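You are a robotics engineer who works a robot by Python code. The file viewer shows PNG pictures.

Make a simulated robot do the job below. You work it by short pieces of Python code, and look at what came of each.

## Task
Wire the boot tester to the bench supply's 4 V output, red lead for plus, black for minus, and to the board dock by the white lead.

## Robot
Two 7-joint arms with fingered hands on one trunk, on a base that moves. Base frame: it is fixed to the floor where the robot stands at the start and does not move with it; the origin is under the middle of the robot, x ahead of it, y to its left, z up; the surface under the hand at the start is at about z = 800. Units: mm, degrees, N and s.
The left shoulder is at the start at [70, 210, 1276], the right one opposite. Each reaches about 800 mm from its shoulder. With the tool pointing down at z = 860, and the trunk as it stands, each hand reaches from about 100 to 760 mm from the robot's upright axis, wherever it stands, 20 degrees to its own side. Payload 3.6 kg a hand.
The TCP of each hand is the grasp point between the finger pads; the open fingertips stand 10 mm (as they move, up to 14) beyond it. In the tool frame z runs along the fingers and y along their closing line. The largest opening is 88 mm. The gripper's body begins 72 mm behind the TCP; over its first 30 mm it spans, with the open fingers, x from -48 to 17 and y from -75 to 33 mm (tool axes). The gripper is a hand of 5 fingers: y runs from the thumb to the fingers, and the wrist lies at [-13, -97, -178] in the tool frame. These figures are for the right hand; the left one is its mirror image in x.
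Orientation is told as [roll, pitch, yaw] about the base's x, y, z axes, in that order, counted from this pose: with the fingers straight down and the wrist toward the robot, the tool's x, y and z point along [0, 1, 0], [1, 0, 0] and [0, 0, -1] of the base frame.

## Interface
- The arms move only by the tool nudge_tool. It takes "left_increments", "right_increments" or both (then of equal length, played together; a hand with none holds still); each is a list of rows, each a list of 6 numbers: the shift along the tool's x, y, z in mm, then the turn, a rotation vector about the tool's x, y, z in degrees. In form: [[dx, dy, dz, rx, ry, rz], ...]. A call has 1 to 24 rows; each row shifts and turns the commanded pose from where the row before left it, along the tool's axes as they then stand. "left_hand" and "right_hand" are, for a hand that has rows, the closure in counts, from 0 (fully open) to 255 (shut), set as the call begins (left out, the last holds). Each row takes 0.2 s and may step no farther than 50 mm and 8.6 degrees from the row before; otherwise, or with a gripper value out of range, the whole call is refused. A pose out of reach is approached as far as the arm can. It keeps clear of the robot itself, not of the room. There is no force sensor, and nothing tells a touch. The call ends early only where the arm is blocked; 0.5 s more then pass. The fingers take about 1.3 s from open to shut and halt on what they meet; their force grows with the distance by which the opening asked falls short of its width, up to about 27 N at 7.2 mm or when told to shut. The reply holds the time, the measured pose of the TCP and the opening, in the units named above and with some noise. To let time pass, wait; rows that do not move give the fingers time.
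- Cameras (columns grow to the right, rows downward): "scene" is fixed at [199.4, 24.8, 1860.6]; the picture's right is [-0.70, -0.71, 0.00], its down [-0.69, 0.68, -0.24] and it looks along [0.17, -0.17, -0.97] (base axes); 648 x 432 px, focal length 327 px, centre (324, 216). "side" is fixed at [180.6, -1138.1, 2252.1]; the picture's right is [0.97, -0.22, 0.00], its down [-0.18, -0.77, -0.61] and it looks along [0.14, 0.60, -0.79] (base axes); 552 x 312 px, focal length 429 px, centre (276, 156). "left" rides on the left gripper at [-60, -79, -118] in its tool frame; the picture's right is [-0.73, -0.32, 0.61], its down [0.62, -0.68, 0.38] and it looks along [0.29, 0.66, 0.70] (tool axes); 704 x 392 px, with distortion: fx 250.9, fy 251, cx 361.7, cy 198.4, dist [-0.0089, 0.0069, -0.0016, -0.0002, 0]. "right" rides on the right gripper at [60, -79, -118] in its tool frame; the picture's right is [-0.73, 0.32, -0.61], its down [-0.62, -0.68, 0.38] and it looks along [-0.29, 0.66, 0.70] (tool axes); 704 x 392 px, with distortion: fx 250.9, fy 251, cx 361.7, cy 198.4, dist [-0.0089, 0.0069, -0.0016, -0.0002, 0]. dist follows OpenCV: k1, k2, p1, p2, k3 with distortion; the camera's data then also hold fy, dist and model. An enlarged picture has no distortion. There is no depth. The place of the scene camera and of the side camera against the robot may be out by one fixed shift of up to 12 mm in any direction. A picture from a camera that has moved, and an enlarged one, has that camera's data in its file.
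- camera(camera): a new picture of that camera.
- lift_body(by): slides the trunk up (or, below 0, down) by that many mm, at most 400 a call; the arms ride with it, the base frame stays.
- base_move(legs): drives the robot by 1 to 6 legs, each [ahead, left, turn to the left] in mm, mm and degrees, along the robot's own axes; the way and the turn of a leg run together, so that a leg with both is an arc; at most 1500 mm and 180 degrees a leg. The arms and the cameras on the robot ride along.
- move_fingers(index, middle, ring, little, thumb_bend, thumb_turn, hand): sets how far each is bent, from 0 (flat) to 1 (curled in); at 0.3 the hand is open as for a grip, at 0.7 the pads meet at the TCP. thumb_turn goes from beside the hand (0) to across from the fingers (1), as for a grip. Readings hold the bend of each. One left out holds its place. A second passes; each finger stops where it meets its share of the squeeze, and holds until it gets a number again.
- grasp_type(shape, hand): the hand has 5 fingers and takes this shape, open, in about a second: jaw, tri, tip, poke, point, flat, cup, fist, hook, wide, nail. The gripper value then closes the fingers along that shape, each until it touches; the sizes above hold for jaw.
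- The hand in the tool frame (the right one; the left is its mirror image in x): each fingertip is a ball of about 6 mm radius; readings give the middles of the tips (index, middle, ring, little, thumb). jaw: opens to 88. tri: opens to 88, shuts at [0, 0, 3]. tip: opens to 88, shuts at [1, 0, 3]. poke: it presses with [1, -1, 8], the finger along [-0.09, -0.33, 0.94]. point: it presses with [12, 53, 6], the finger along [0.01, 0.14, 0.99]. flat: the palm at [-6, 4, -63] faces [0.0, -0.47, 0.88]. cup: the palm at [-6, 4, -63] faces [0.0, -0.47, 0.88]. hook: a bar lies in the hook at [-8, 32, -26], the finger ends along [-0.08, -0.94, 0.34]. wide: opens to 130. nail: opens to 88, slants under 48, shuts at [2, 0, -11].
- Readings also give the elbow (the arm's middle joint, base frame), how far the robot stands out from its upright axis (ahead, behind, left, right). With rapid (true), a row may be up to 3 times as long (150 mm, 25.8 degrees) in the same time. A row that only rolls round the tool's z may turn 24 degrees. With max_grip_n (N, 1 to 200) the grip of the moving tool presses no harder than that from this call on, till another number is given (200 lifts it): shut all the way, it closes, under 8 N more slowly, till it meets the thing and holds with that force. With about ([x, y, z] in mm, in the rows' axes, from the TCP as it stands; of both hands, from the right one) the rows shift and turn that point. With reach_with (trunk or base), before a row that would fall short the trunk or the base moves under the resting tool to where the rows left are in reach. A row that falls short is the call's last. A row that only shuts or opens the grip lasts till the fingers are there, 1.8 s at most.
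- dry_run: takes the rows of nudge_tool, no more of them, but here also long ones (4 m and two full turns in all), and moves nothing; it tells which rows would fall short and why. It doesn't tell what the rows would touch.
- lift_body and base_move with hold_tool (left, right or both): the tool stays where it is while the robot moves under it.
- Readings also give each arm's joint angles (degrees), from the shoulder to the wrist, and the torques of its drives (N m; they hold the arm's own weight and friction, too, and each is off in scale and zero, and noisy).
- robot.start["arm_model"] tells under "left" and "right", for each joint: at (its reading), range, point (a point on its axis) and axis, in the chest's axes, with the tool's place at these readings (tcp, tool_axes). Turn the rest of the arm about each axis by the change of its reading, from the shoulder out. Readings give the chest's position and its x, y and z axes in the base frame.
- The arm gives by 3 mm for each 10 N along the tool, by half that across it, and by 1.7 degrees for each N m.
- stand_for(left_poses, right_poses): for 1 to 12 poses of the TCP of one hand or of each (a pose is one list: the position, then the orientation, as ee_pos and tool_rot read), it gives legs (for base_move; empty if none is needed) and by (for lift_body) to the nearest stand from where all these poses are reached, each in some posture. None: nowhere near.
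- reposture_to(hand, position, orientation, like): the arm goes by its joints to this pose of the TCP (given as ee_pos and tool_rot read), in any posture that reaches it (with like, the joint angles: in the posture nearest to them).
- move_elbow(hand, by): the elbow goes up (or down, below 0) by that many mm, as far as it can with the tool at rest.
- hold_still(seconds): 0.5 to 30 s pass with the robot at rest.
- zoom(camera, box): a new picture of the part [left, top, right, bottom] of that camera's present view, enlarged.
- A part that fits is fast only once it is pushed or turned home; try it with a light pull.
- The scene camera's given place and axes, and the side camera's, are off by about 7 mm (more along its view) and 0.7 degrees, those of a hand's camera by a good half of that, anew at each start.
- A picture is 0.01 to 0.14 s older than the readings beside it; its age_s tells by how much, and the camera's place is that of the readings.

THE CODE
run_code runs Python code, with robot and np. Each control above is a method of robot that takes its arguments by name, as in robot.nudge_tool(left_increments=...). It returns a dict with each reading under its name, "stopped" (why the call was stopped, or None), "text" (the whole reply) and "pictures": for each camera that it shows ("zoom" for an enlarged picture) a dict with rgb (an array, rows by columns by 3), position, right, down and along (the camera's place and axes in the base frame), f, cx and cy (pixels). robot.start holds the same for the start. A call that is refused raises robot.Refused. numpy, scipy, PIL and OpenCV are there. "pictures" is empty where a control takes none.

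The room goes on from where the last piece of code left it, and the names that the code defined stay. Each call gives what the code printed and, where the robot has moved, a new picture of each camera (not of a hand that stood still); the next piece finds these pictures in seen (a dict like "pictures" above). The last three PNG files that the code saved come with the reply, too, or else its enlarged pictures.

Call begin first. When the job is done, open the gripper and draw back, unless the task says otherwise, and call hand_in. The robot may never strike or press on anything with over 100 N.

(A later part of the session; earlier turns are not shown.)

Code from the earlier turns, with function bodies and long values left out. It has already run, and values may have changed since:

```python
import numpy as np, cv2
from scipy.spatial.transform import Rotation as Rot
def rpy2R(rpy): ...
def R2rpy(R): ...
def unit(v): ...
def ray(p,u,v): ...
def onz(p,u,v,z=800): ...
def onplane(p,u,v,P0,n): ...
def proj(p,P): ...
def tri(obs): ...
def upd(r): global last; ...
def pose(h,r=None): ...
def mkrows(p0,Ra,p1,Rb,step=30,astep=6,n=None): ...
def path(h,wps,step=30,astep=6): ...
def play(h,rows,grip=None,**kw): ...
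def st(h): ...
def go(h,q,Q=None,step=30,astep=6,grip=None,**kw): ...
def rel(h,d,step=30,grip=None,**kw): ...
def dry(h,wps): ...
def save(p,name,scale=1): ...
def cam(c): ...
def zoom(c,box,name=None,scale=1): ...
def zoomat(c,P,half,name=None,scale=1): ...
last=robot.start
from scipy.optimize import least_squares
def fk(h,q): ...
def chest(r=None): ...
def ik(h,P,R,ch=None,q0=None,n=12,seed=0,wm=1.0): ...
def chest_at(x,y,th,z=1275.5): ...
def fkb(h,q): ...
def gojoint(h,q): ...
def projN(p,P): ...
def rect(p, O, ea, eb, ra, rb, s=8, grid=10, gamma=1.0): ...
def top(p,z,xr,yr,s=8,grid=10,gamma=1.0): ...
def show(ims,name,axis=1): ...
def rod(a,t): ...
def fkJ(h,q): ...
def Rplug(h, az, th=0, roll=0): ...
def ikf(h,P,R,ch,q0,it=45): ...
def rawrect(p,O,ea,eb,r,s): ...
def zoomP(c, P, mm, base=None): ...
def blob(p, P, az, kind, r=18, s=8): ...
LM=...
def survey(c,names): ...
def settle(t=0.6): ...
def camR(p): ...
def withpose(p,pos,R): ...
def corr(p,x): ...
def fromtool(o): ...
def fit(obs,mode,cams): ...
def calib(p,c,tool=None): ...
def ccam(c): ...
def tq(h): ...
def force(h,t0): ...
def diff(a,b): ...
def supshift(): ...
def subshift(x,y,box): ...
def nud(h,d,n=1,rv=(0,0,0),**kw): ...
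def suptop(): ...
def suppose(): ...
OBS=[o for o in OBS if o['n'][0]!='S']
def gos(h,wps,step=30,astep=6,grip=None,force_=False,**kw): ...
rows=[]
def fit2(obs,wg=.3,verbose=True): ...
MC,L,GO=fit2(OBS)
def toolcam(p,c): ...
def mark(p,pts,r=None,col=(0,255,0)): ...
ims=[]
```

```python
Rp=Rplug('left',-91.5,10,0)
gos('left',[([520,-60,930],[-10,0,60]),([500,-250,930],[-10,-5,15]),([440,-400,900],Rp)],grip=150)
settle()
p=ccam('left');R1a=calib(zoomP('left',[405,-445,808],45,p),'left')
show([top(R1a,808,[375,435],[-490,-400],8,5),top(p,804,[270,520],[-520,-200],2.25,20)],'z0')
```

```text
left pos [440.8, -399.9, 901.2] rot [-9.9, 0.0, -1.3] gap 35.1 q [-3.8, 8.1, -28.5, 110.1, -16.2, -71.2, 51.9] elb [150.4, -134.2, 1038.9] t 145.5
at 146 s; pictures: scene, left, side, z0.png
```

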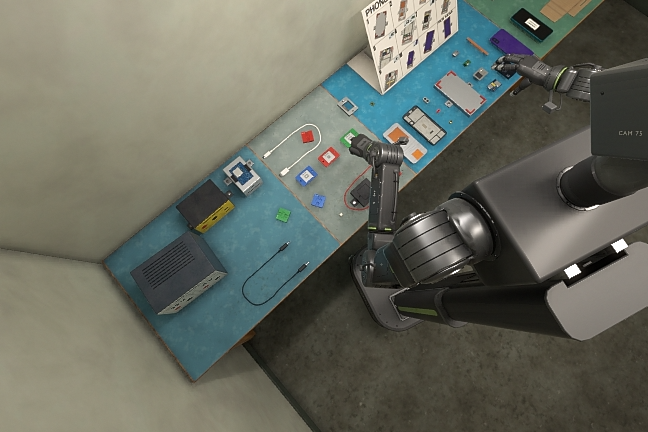

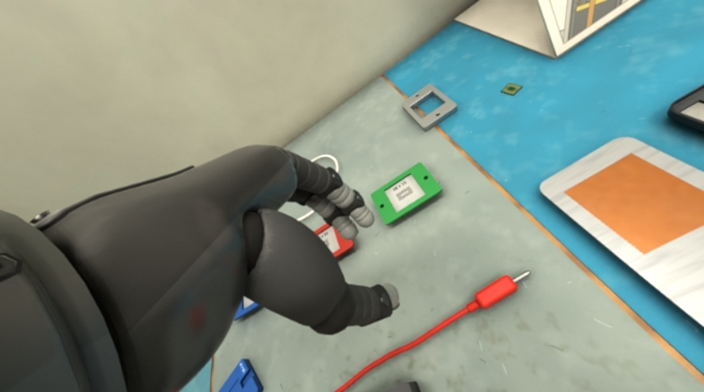

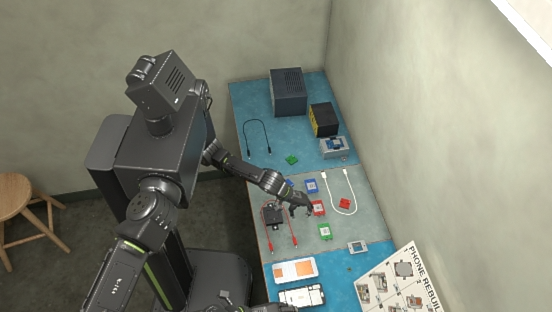

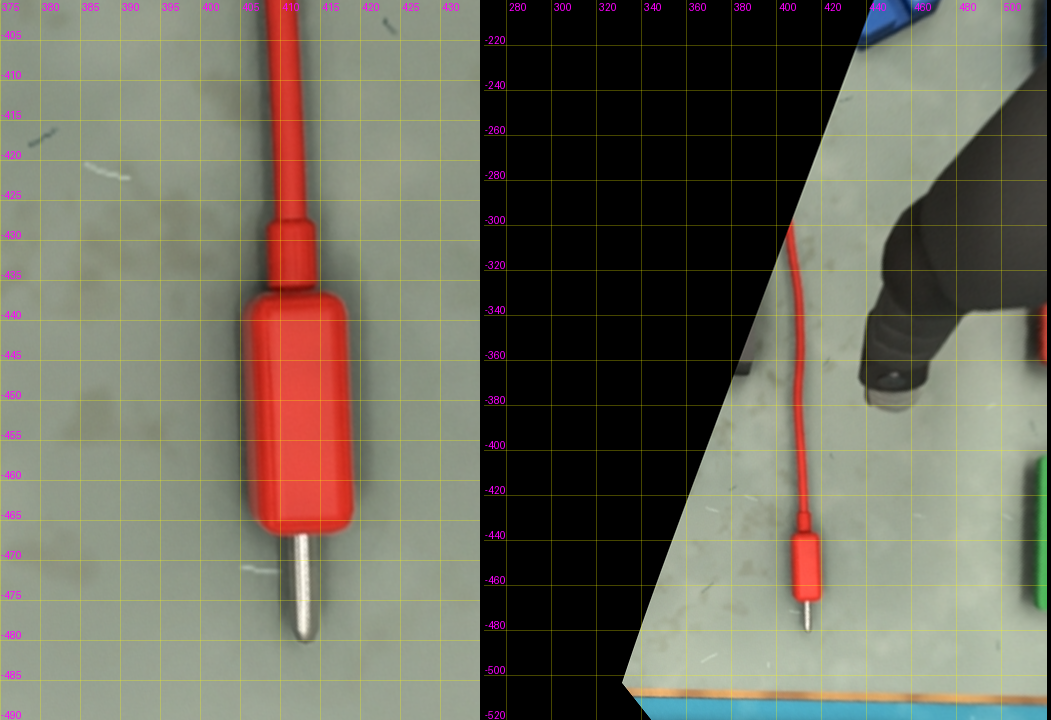

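```python
def tri3(obs):
    return tri([(p,*proj(p,P)) for p,P in obs])
Rp=Rplug('left',-88.2,10,0)
gos('left',[([412,-449,850],Rp)],step=15,grip=175)
settle()
p=ccam('left');R1b=calib(zoomP('left',[412,-458,806],32,p),'left')
show([top(R1a,808,[395,430],[-490,-420],12,5),top(R1b,808,[395,430],[-490,-420],12,5)],'z0')
print(R1a['position'],R1b['position'],last['left_fingertips'])
```

```text
left pos [411.3, -448.2, 850.9] rot [-9.9, -0.1, 1.8] gap 26.7 q [-3.5, 1.6, -35.1, 96.9, -28.0, -65.5, 63.8] elb [140.3, -172.7, 1035.3] t 148.0
[ 369.99 -436.97 1025.14] [ 342.06 -489.58  973.93] [[-7.4, 19.5, 4.0], [6.2, 20.9, 3.6], [20.9, -6.8, -46.4], [30.7, -6.8, -52.3], [-0.1, -19.6, 1.9]]
at 149 s; pictures: scene, left, side, z0.png
```

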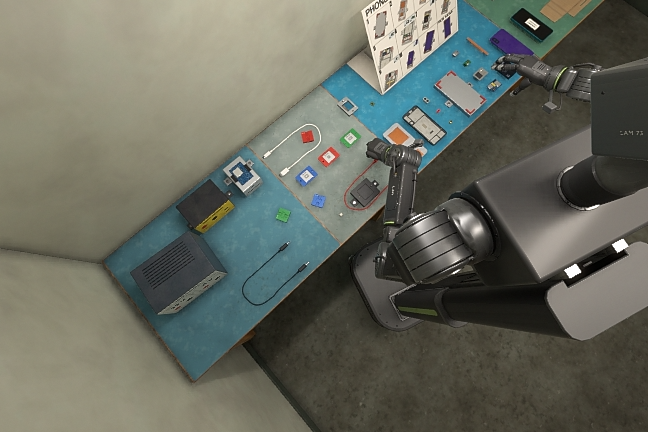

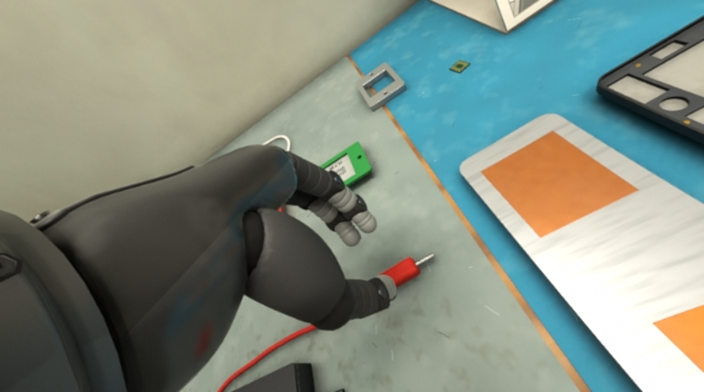

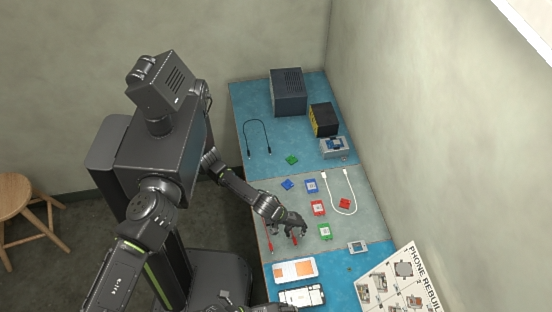

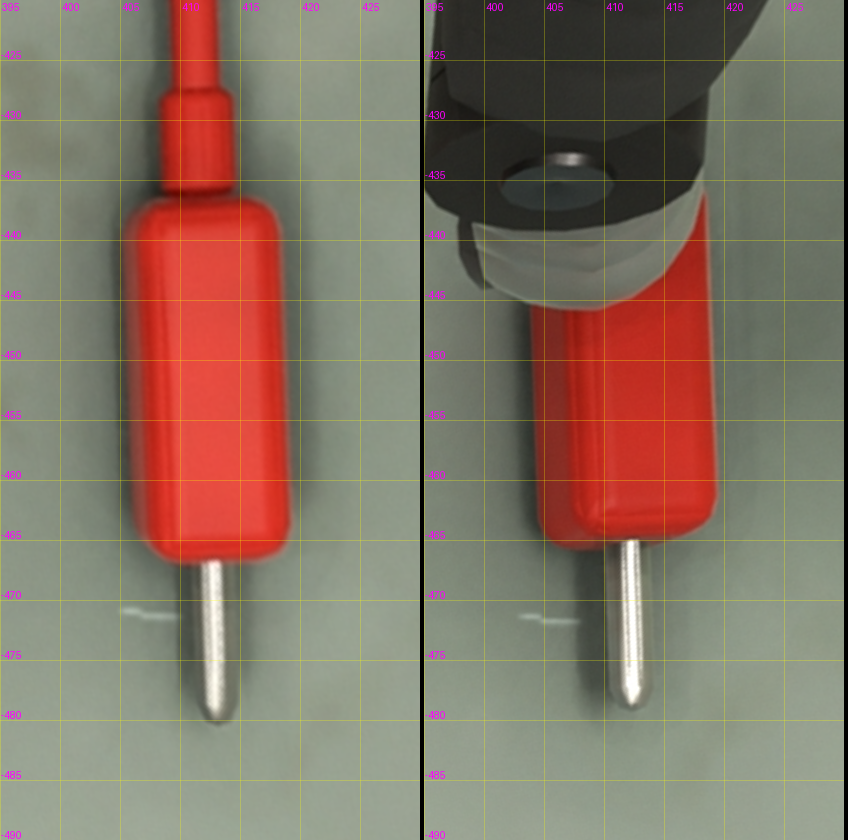

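```python
print('tip',tri3([(R1a,[413.1,-480.3,808]),(R1b,[412.3,-479.2,808])]))
print('scratch',tri3([(R1a,[405.0,-470.8,808]),(R1b,[402.9,-471.3,808])]))
print('scratch2',tri3([(R1a,[409.9,-471.3,808]),(R1b,[407.8,-471.7,808])]))
```

```text
tip (array([ 412.39, -479.65,  809.06]), array([0.64, 0.64]))
scratch (array([ 405.25, -471.14,  803.13]), array([0.66, 0.66]))
scratch2 (array([ 410.21, -471.6 ,  803.38]), array([0.68, 0.68]))
at 149 s; pictures: none, as the robot has not moved
```

```python
def servo(h,P,R=None,tol=.4,n=3,step=10):
    for i in range(n):
        p,Q=pose(h);R_=Q if R is None else R
        a=np.linalg.norm(Rot.from_matrix(Q.T@R_).as_rotvec(degrees=True))
        if np.linalg.norm(p-P)<tol and a<.3: break
        r=play(h,path(h,[(P,R_)],step=step)+[[0]*6])
        if r['stopped']: break
    st(h)
servo('left',np.array([411.4,-447.1,826]),Rp,n=2)
servo('left',np.array([411.4,-447.1,814.3]),Rp,n=2,step=4)
p=ccam('left');z=calib(zoomP('left',[412,-455,809],36,p),'left');save(z,'z0')
show([top(z,809,[385,440],[-490,-420],10,5)],'z1')
print(last['left_fingertips'])
```

```text
left pos [411.3, -446.7, 825.8] rot [-10.1, 0.4, 1.8] gap 26.7 q [-0.9, 4.9, -39.2, 92.2, -26.4, -63.3, 70.4] elb [158.7, -160.9, 1036.9] t 150.3
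left pos [411.1, -446.6, 813.3] rot [-10.3, 0.0, 1.8] gap 26.7 q [1.4, 7.4, -43.0, 89.4, -25.6, -62.3, 75.5] elb [170.9, -152.6, 1039.1] t 152.4
[[-7.4, 19.5, 4.0], [6.2, 20.9, 3.6], [20.9, -6.8, -46.4], [30.7, -6.8, -52.3], [-0.1, -19.6, 1.9]]
at 152 s; pictures: scene, left, side, z0.png, z1.png
```

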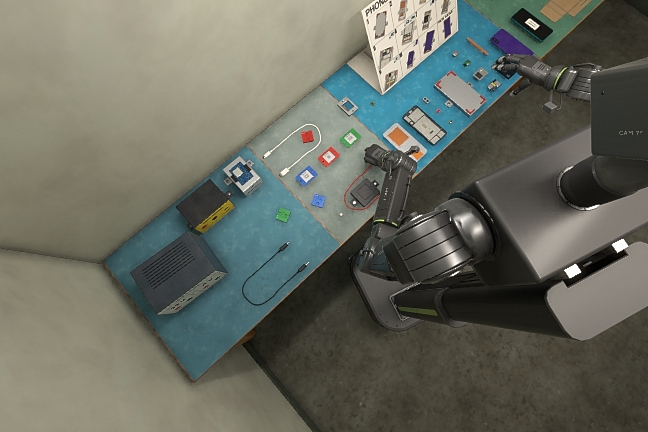

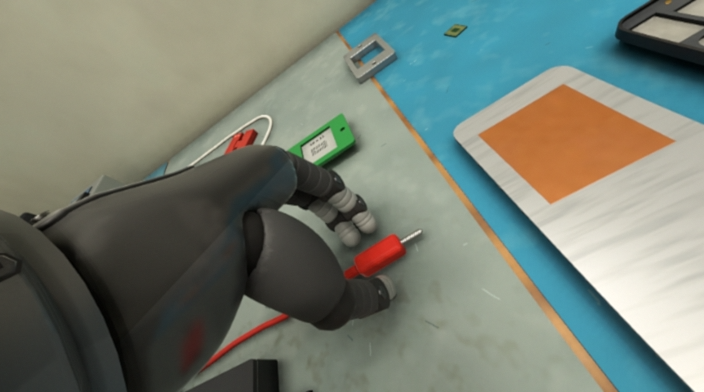

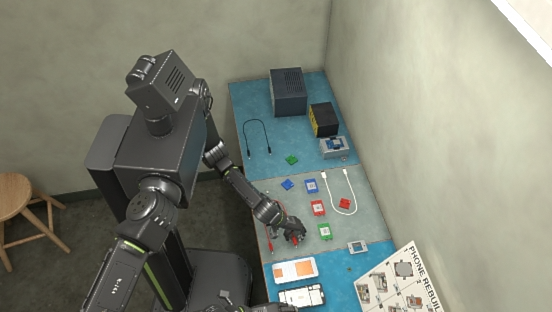

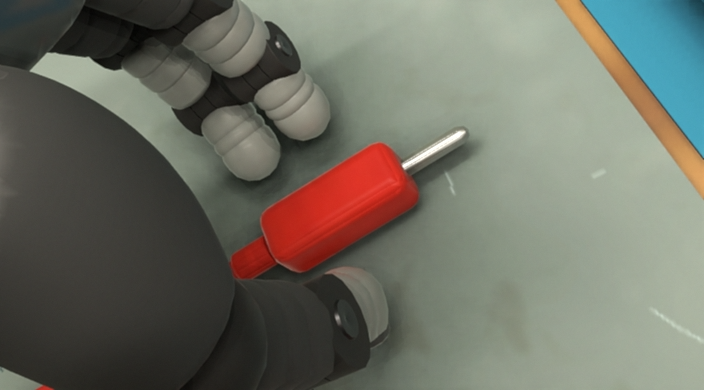

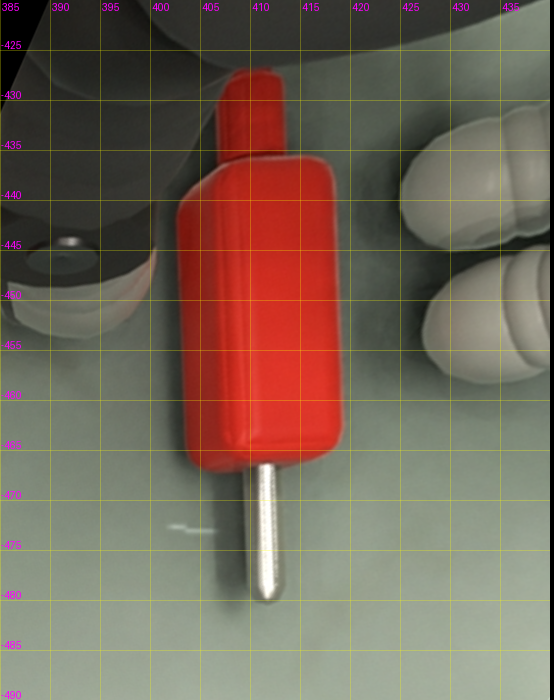

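```python
nud('left',[0,-1.5,0.3]);st('left')
r=play('left',[[0]*6]*2,grip=255);settle(.6);st('left');print(last['left_fingertips'])
HB=[310,195,470,285]
g0=zoom('left',HB)
nud('left',[0,0,25],5);st('left');print(last['left_fingertips'])
g1=zoom('left',HB)
show([g0,g1],'z0')
```

```text
left pos [411.6, -446.1, 814.6] rot [-10.3, 0.0, 1.8] gap 26.7 q [1.5, 7.2, -43.0, 89.2, -25.7, -62.3, 75.5] elb [170.3, -149.7, 1039.6] t 153.0
left pos [411.5, -446.3, 814.7] rot [-10.3, 0.0, 1.8] gap 5.5 q [1.5, 7.1, -43.0, 89.2, -25.7, -62.3, 75.5] elb [170.3, -149.7, 1039.6] t 155.3
[[-6.8, 9.1, 3.1], [7.9, 7.4, 2.7], [20.9, -6.3, -53.4], [30.7, -6.0, -57.8], [-1.6, -10.4, 1.4]]
left pos [412.5, -448.7, 839.0] rot [-10.3, 0.1, 1.8] gap 5.4 q [1.1, 7.5, -42.5, 94.6, -24.5, -66.6, 72.8] elb [167.7, -149.9, 1040.1] t 156.7
[[-6.8, 9.1, 3.1], [8.0, 7.4, 3.0], [21.4, -4.2, -55.8], [30.3, -3.8, -58.7], [-0.8, -10.0, 1.4]]
at 157 s; pictures: scene, left, side, z0.png
```

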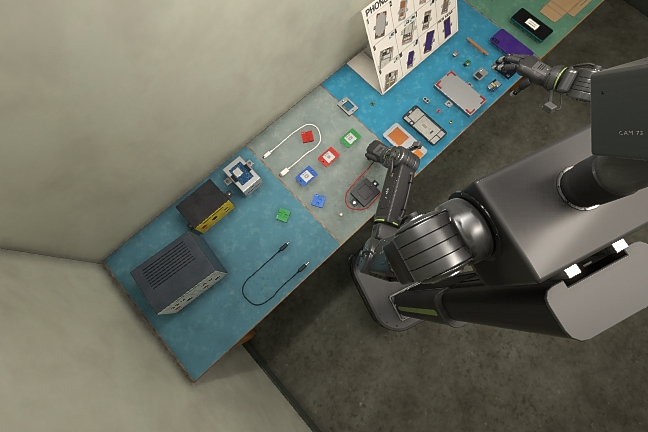

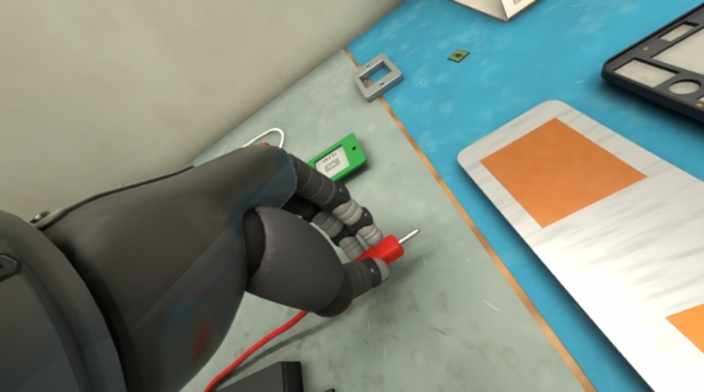

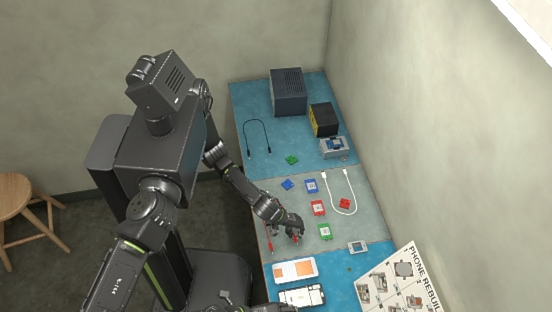

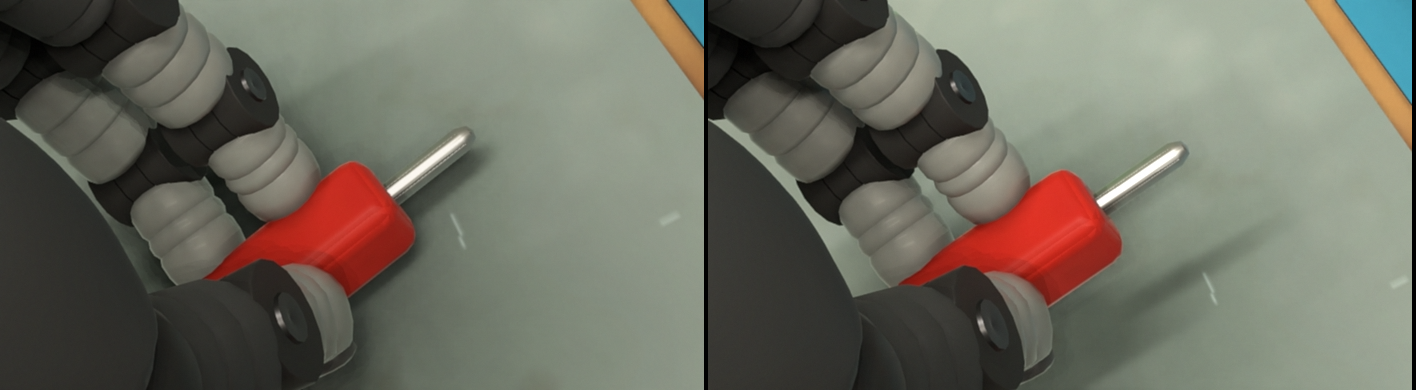

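```python
a=zoomP('side',[412,-455,835],20);b=zoomP('scene',[412,-455,835],20)
def crop(p,P,mm,out=500):
    u,v=proj(p,P);d=(np.array(P)-p['position'])@p['along'];r=mm*p['f']/d;s=out/(2*r)
    M=np.array([[s,0,out/2-s*(u-.5)-.5],[0,s,out/2-s*(v-.5)-.5]]);q=dict(p);q['rgb']=cv2.warpAffine(p['rgb'],M,(out,out),flags=cv2.INTER_CUBIC)
    q['f']=p['f']*s;q['cx']=out/2+s*(p['cx']-u);q['cy']=out/2+s*(p['cy']-v)
    if 'fy' in p: q['fy']=p['fy']*s
    return q
show([crop(a,[408,-450,835],50),crop(b,[408,-450,835],50)],'z0')
for P,rpy in [([330,-560,900],[0,-35,40]),([330,-600,880],[0,-35,55]),([360,-600,880],[0,-35,60])]:
    o=ikf('right',P,rpy2R(rpy),chest(),last['right_joint angles']);print(o, np.array(P)+rpy2R(rpy)@[60,-79,-118])
```

```text
(np.float64(42.79824489036207), array([ 10.78,  53.35, -61.09, 101.2 ,  -2.62,  13.12,  37.31]), array([ -20.73, -797.52, 1147.86])) [ 190.01 -599.14  951.35]
(np.float64(45.17976152032694), array([ 29.74,  53.7 , -79.24,  84.2 ,  -7.95,  35.82,  45.25]), array([  31.03, -814.08, 1170.31])) [ 204.91 -674.04  931.35]
(np.float64(38.85328713698171), array([ 38.71,  48.42, -86.24,  75.51,  -8.82,  42.15,  48.43]), array([  71.68, -806.38, 1170.77])) [ 241.84 -684.66  931.35]
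at 157 s; pictures: z0.png
```

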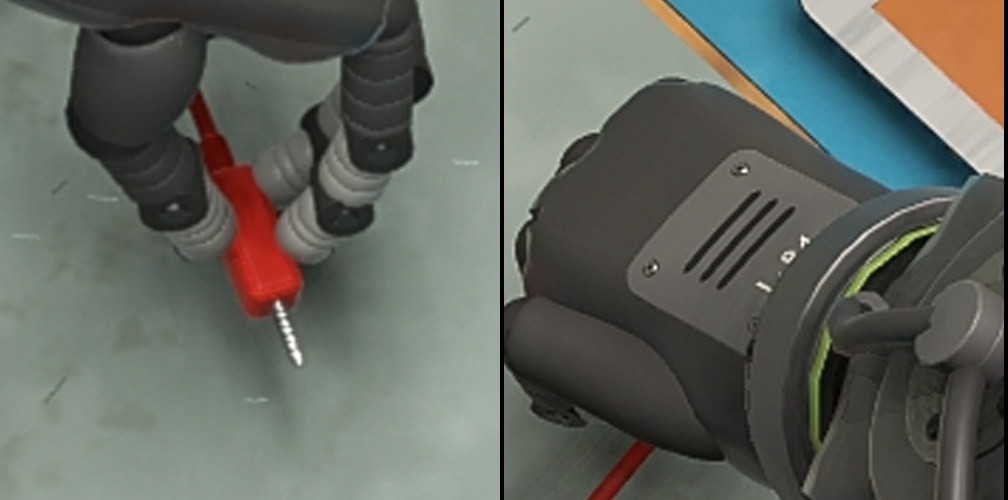

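```python
gos('left',[([420,-420,900],[-20,-5,0]),([430,-360,960],[-35,-15,-5])],step=15,astep=4)
settle();g2=zoom('left',HB);print(last['left_fingertips'])
a=zoom('side',[240,170,350,265])
show([g2,a],'z0')
```

```text
left pos [428.5, -358.8, 959.9] rot [-34.9, -14.8, -4.8] gap 3.3 q [-15.1, 35.9, -29.2, 123.9, -13.3, -37.0, 79.8] elb [148.8, 8.1, 1088.5] t 160.4
[[-6.4, -0.3, 1.1], [8.0, 9.3, 4.1], [21.4, -4.2, -55.8], [30.5, -3.1, -60.0], [-2.1, -5.9, 1.3]]
at 161 s; pictures: scene, left, side, z0.png
```

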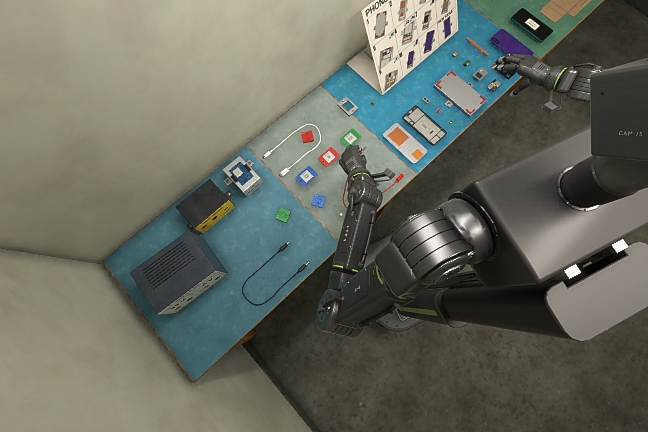

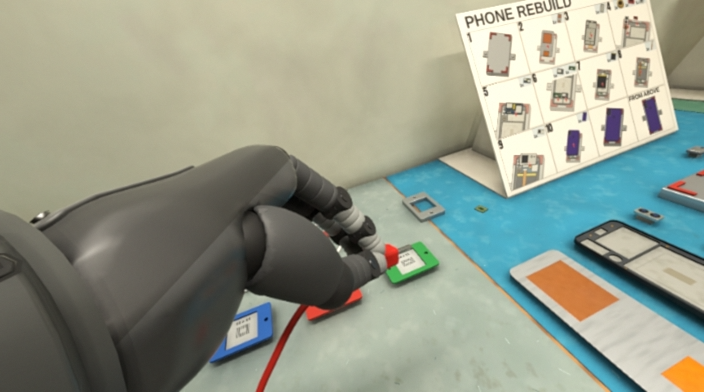

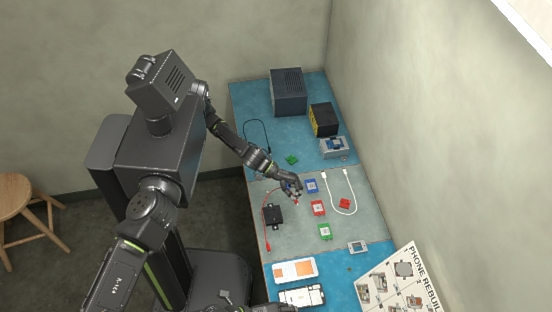

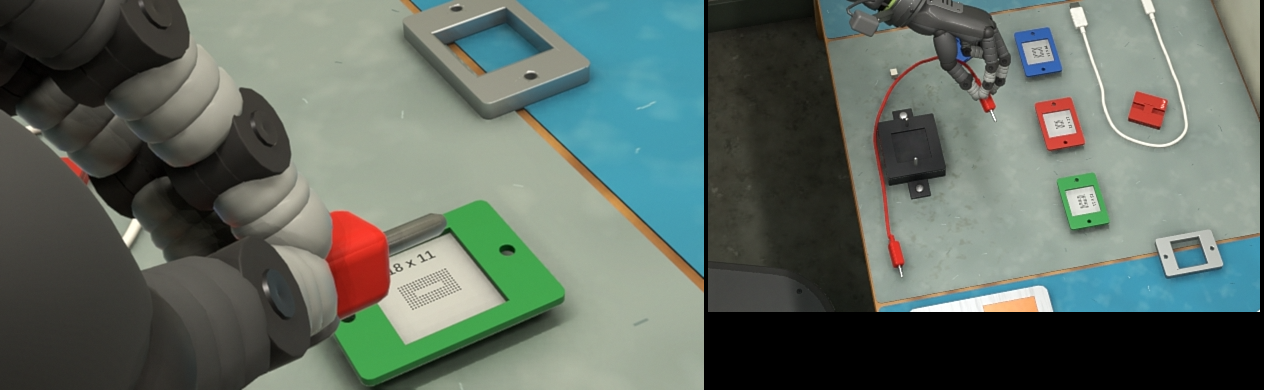

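```python
gos('left',[([420,-420,900],[-20,-5,0]),([412,-447,835],Rp)],step=20,astep=6)
print(last['left_fingertips'])
g2=zoom('left',HB);a=zoomP('side',[412,-455,830],20)
show([g2,crop(a,[408,-450,830],50)],'z0')
```

```text
left pos [412.7, -447.0, 834.9] rot [-9.9, -0.2, 1.9] gap 2.6 q [1.5, 7.7, -43.0, 93.8, -24.8, -66.3, 73.4] elb [169.7, -153.4, 1039.2] t 163.6
[[-6.4, -0.3, 1.1], [8.0, 9.3, 4.1], [21.4, -4.2, -55.8], [30.5, -3.1, -60.0], [-0.9, -5.7, 1.0]]
at 164 s; pictures: scene, left, side, z0.png
```

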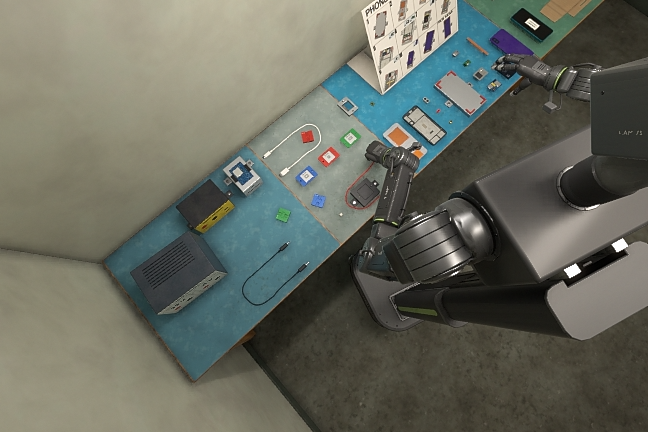

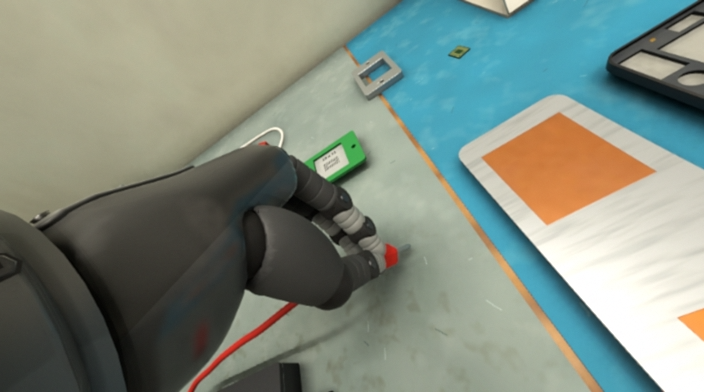

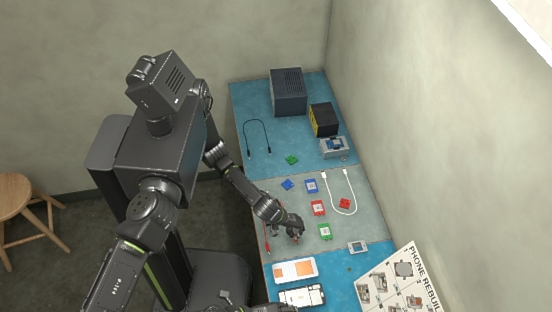

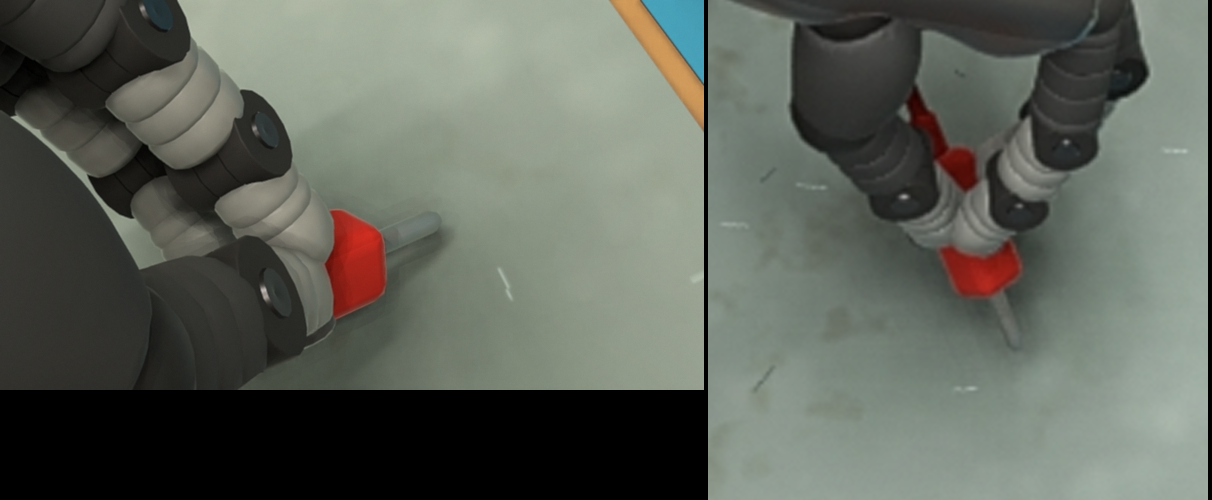

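```python
nud('left',[0,0,-11],5);st('left')
g2=zoom('left',HB)
play('left',[[0]*6]*3,grip=175);settle()
gos('left',[([412,-440,850],Rp)],step=15);settle()
z=calib(zoomP('left',[412,-455,809],36),'left')
show([g2,top(z,809,[385,440],[-490,-420],8,5)],'z0')
```

```text
left pos [413.3, -446.8, 826.1] rot [-10.1, -0.2, 1.7] gap 3.6 q [1.5, 7.4, -43.0, 91.5, -25.3, -64.3, 74.3] elb [173.1, -152.0, 1039.1] t 165.1
left pos [411.8, -439.3, 849.9] rot [-10.1, -0.2, 1.6] gap 26.1 q [0.5, 8.8, -42.1, 98.1, -23.8, -68.6, 71.4] elb [169.2, -141.4, 1038.6] t 168.8
at 169 s; pictures: scene, left, side, z0.png
```

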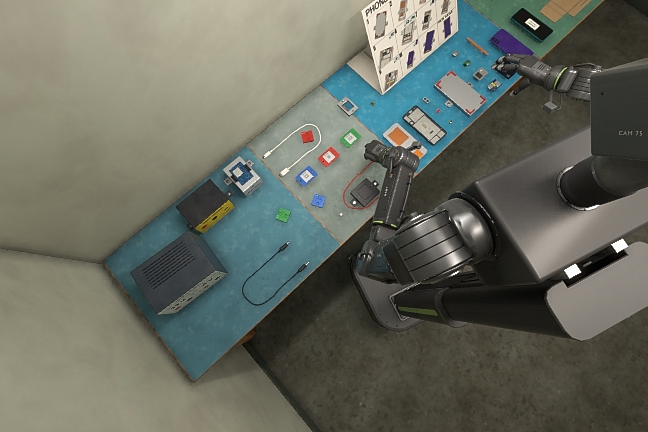

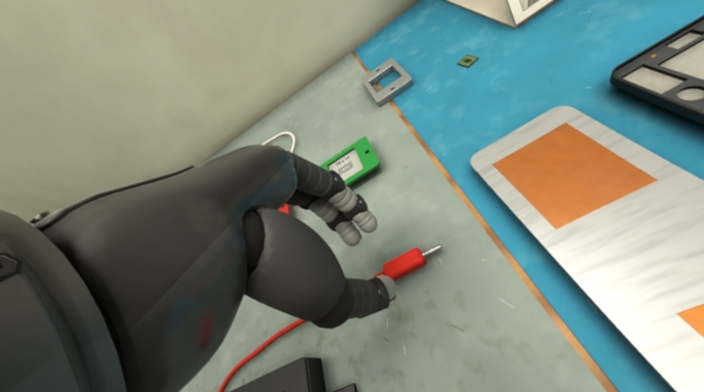

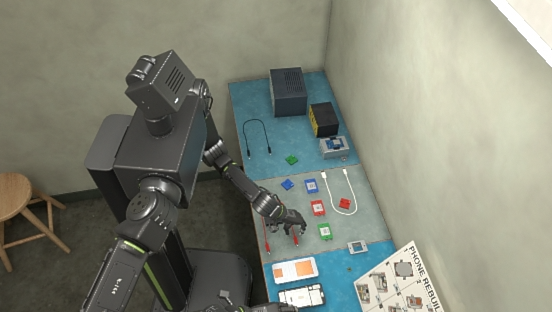

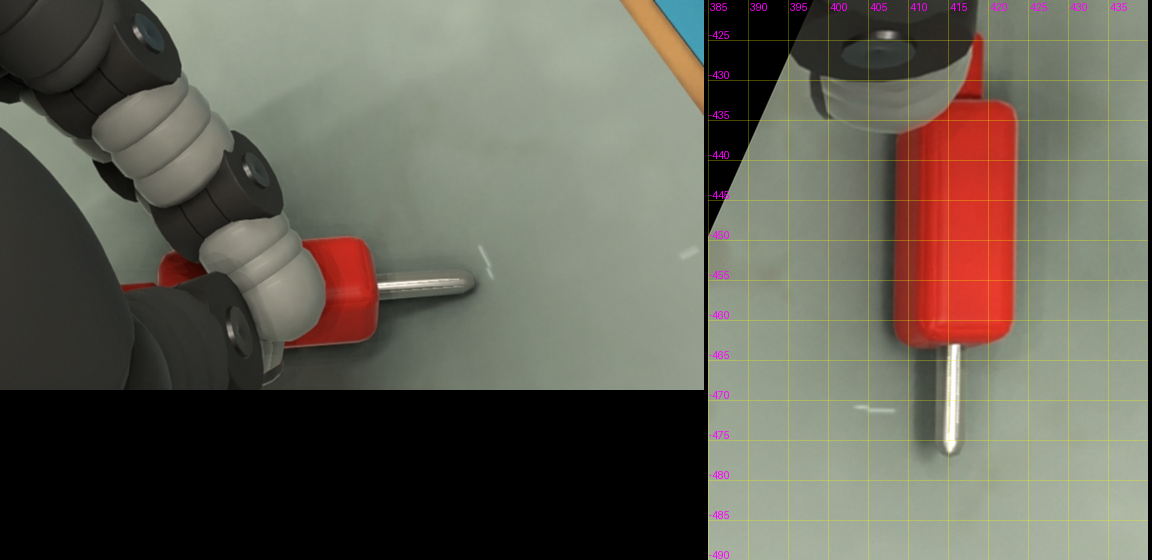

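```python
Rp=Rplug('left',-91.7,3,2)
servo('left',np.array([416.1,-444.8,822]),Rp,n=2)
t0=tq('left')
for i in range(7):
    nud('left',[0,0,-2]);settle(.5);print(last['left_ee_pos'],force('left',t0),last['left_fingertips'][0],last['left_fingertips'][1],last['left_fingertips'][4])
    if last['left_ee_pos'][2]<811: break
z=calib(zoomP('left',[415,-450,809],36),'left');a=zoomP('side',[412,-455,815],20)
show([z,top(z,809,[385,440],[-490,-420],6,5),crop(a,[408,-450,815],45,400)],'z0')
```

```text
left pos [416.1, -444.8, 822.4] rot [-2.6, -2.0, -1.6] gap 26.1 q [3.6, 6.0, -45.0, 88.7, -28.4, -67.9, 70.1] elb [178.3, -162.8, 1039.9] t 171.1
[415.8, -446.2, 819.1] [ 1.11 -0.62 -0.71] [-7.8, 19.4, 3.5] [7.2, 19.8, 2.7] [0.1, -20.2, 3.3]
[413.7, -446.1, 815.8] [ 1.34 -0.79 -1.15] [-7.8, 19.4, 3.5] [7.2, 19.8, 2.7] [0.1, -20.2, 3.3]
[415.8, -444.0, 815.7] [0.44 0.01 0.17] [-7.8, 19.4, 3.5] [7.2, 19.8, 2.7] [0.1, -20.2, 3.3]
[414.6, -444.5, 813.6] [0.11 0.1  0.18] [-7.8, 19.4, 3.5] [7.2, 19.8, 2.7] [0.1, -20.2, 3.3]
[414.4, -444.8, 810.1] [ 0.58 -0.37 -0.34] [-7.8, 19.4, 3.5] [7.2, 19.8, 2.7] [0.1, -20.2, 3.3]
at 177 s; pictures: scene, left, side, z0.png
```

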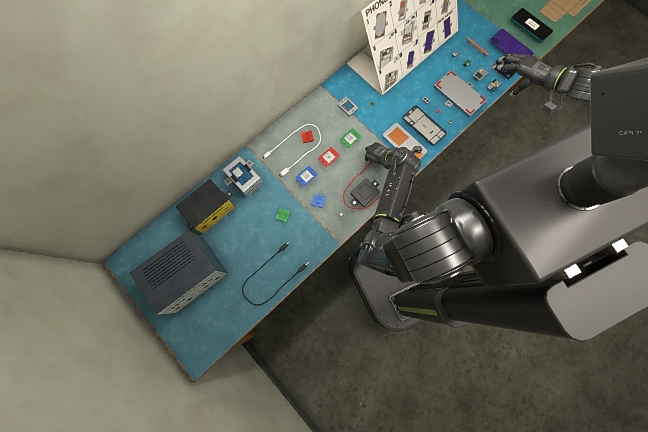

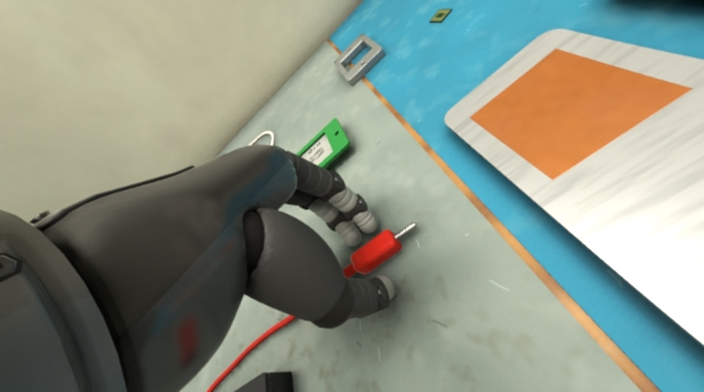

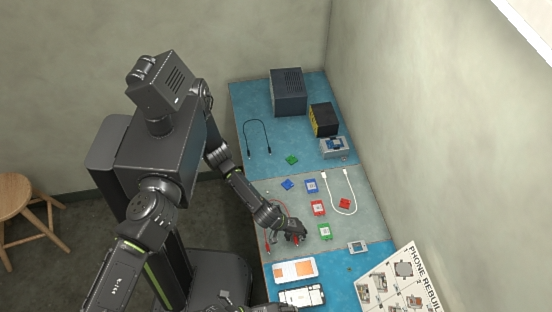

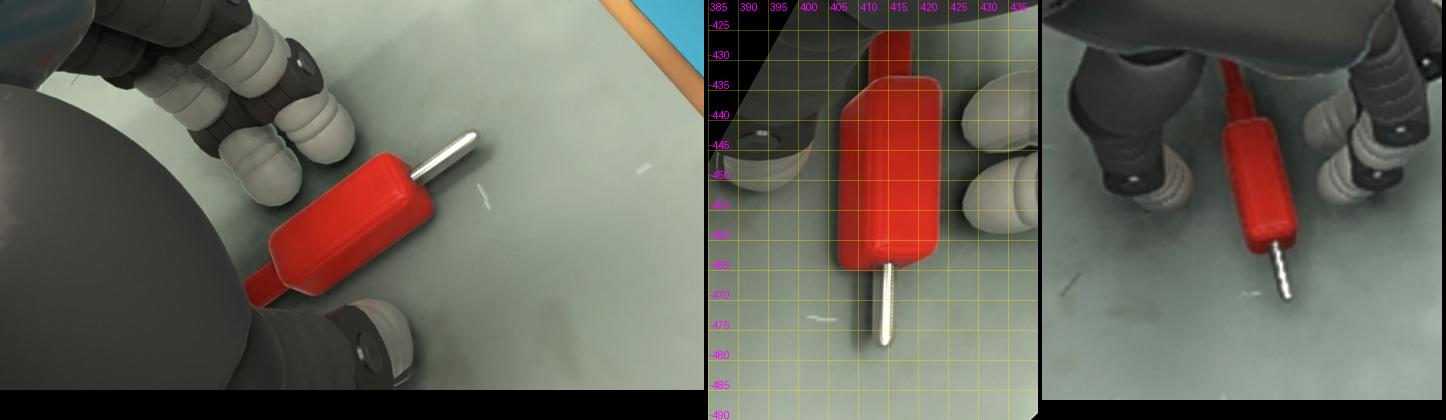

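```python
for i in range(5):
    nud('left',[0,0,-1]);settle(.5);F=force('left',t0);print(last['left_ee_pos'],F,last['left_fingertips'][0],last['left_fingertips'][1],last['left_fingertips'][4])
    if F[2]<-2.5: break
z=calib(zoomP('left',[415,-450,809],36),'left');a=zoomP('side',[412,-455,815],20)
show([z,top(z,809,[385,440],[-490,-420],6,5),crop(a,[408,-450,815],45,400)],'z0')
```

```text
[414.0, -445.3, 810.2] [ 1.17 -0.92 -2.04] [-7.8, 19.4, 3.5] [7.2, 19.8, 2.7] [0.1, -20.2, 3.3]
[414.3, -445.1, 809.8] [ 0.09 -0.13 -2.04] [-7.8, 19.4, 3.5] [7.2, 19.8, 2.7] [-0.2, -21.0, 1.5]
[414.5, -445.7, 810.3] [ 1.48 -1.59 -5.47] [-7.8, 19.4, 3.5] [7.2, 19.8, 2.7] [0.8, -21.2, 3.2]
at 180 s; pictures: scene, side, z0.png
```

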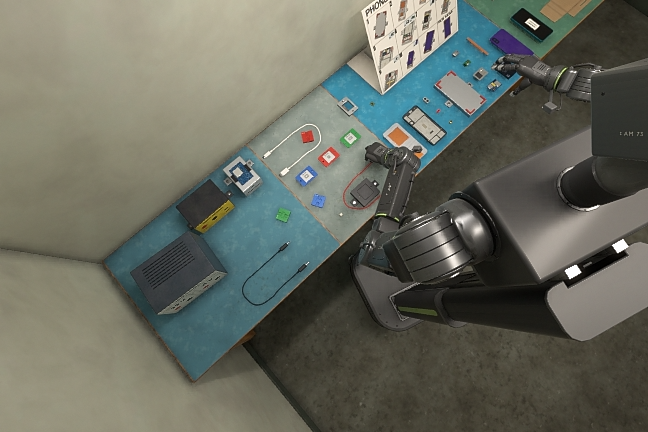

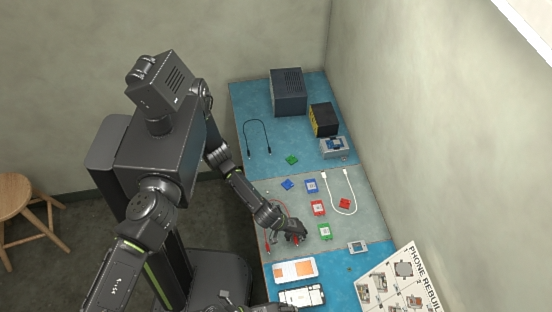

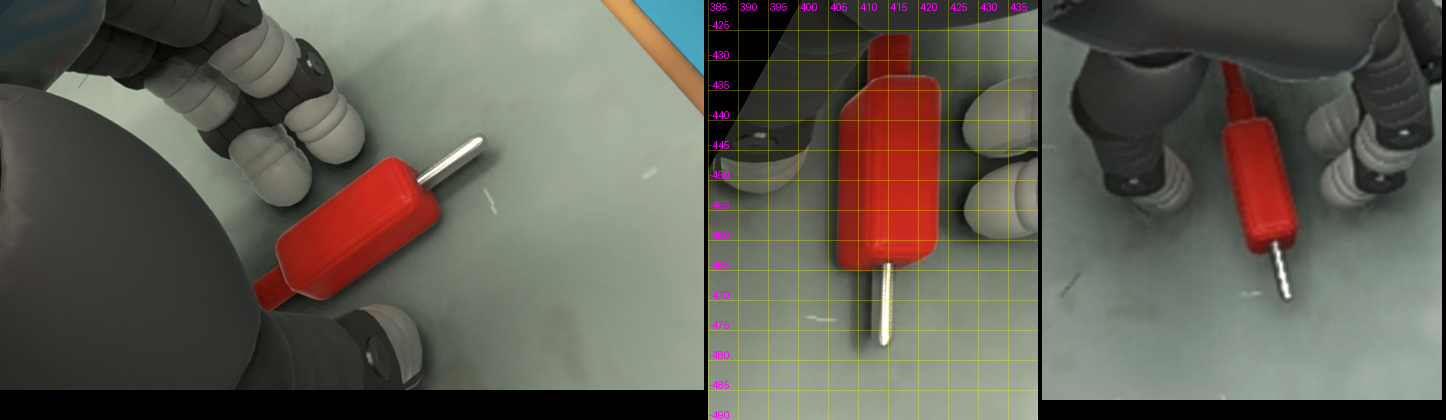

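```python
nud('left',[0.8,1.5,1.2]);settle(.5);print(last['left_ee_pos'],force('left',t0))
r=play('left',[[0]*6]*2,grip=255,max_grip_n=14);settle(1.0);st('left');print(last['left_fingertips'],force('left',t0))
g0=zoom('left',HB)
nud('left',[0,0,25],5);settle(1);st('left');print(last['left_fingertips'])
g1=zoom('left',HB);a=zoomP('side',[412,-455,835],20)
settle(4);g2=zoom('left',HB)
show([np.vstack([g0['rgb'],g1['rgb']]),np.vstack([diff(g1,g2),np.pad(crop(a,[408,-450,835],45,390)['rgb'],[(0,0),(0,314),(0,0)])])],'z0')
```

```text
[414.6, -444.5, 811.3] [ 1.89 -1.52 -2.86]
left pos [414.8, -444.5, 811.2] rot [-2.6, -1.9, -1.5] gap 3.9 q [4.2, 6.4, -46.0, 86.3, -28.4, -66.5, 72.2] elb [180.8, -161.3, 1039.1] t 183.5
[[-6.3, 8.2, 2.8], [6.1, 7.1, 3.9], [21.0, -5.1, -53.9], [31.4, -5.2, -59.1], [-1.0, -11.5, 2.7]] [ 1.74 -1.21 -2.32]
left pos [414.5, -444.8, 834.8] rot [-2.6, -2.0, -1.6] gap 3.9 q [3.7, 6.9, -45.5, 91.9, -27.4, -70.5, 69.3] elb [179.2, -159.0, 1039.0] t 186.6
[[-6.3, 8.2, 2.8], [6.1, 7.1, 3.9], [20.8, -5.2, -55.2], [30.8, -5.0, -59.8], [-1.0, -11.5, 2.7]]
at 191 s; pictures: scene, left, side, z0.png
```

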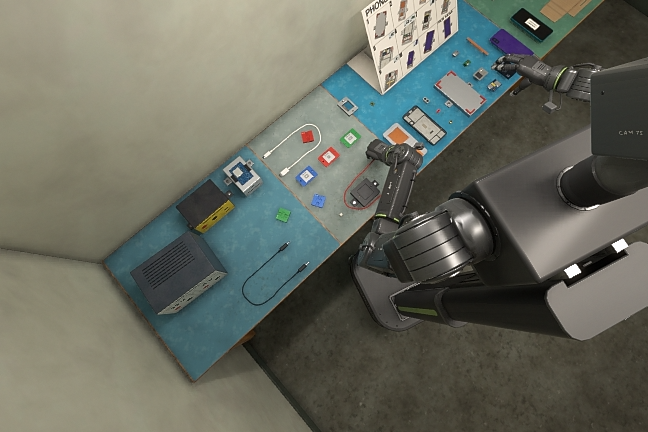

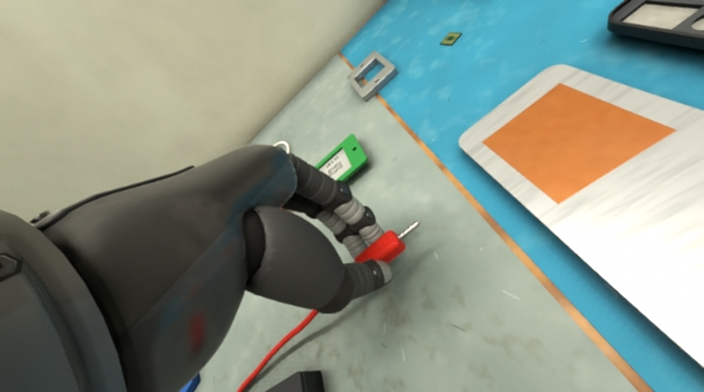

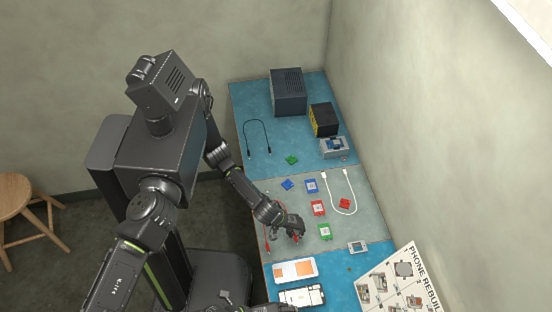

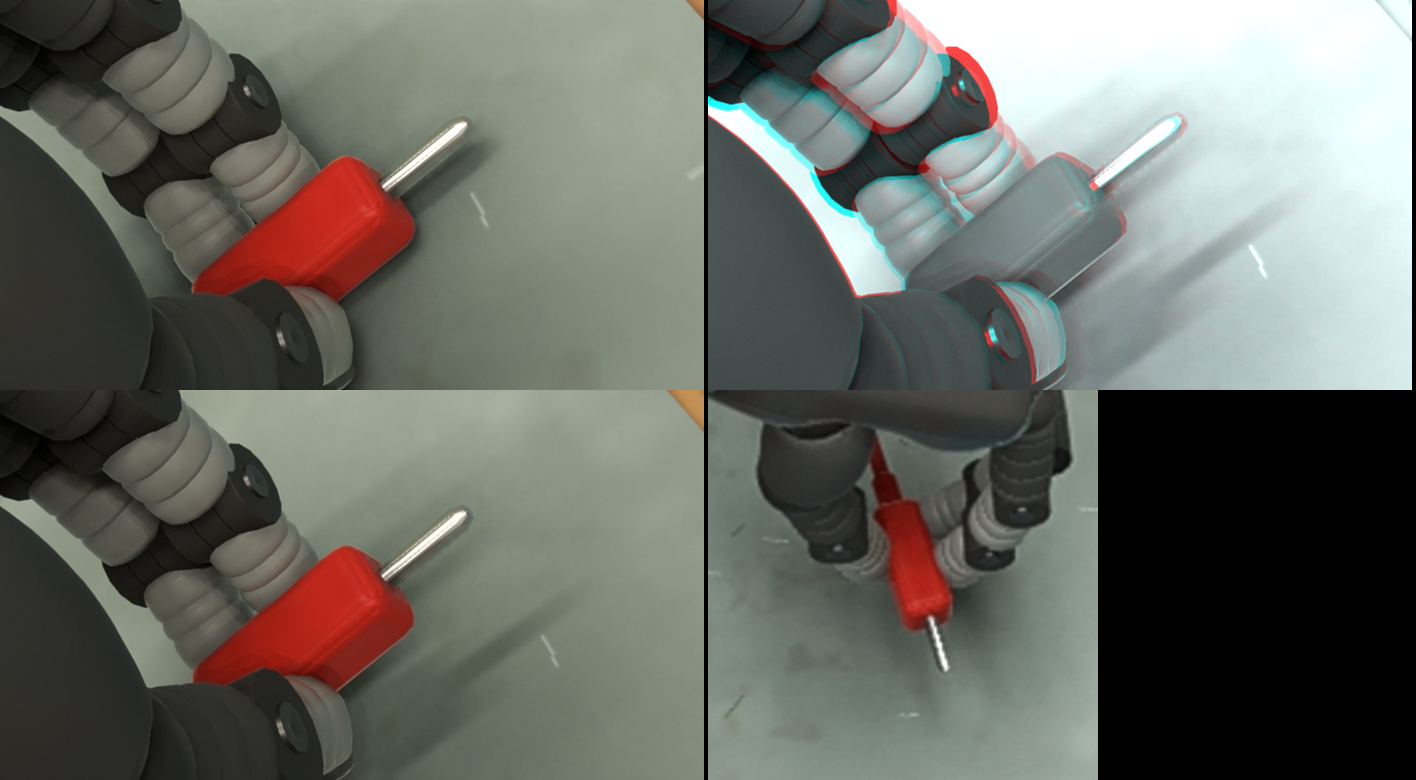

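```python
settle(4);g3=zoom('left',HB);print(last['left_fingertips'],last['left_finger_gap'],last['left_bend'])
settle(4);g4=zoom('left',HB);print(last['left_fingertips'],last['left_finger_gap'],last['left_bend'])
show([diff(g2,g3),diff(g3,g4)],'z0')
```

```text
[[-8.4, 8.4, 2.9], [4.6, 6.5, 2.9], [20.8, -4.1, -54.8], [30.8, -5.0, -59.8], [-1.0, -11.5, 2.7]] 3.9 [0.67, 0.69, 1.0, 1.0, 0.66, 1.0]
[[-8.5, 8.9, 3.4], [7.6, 6.4, 4.6], [20.8, -4.1, -54.8], [30.8, -5.0, -59.8], [-0.7, -11.6, 3.1]] 3.4 [0.66, 0.69, 1.0, 1.0, 0.67, 1.0]
at 199 s; pictures: scene, side, z0.png
```

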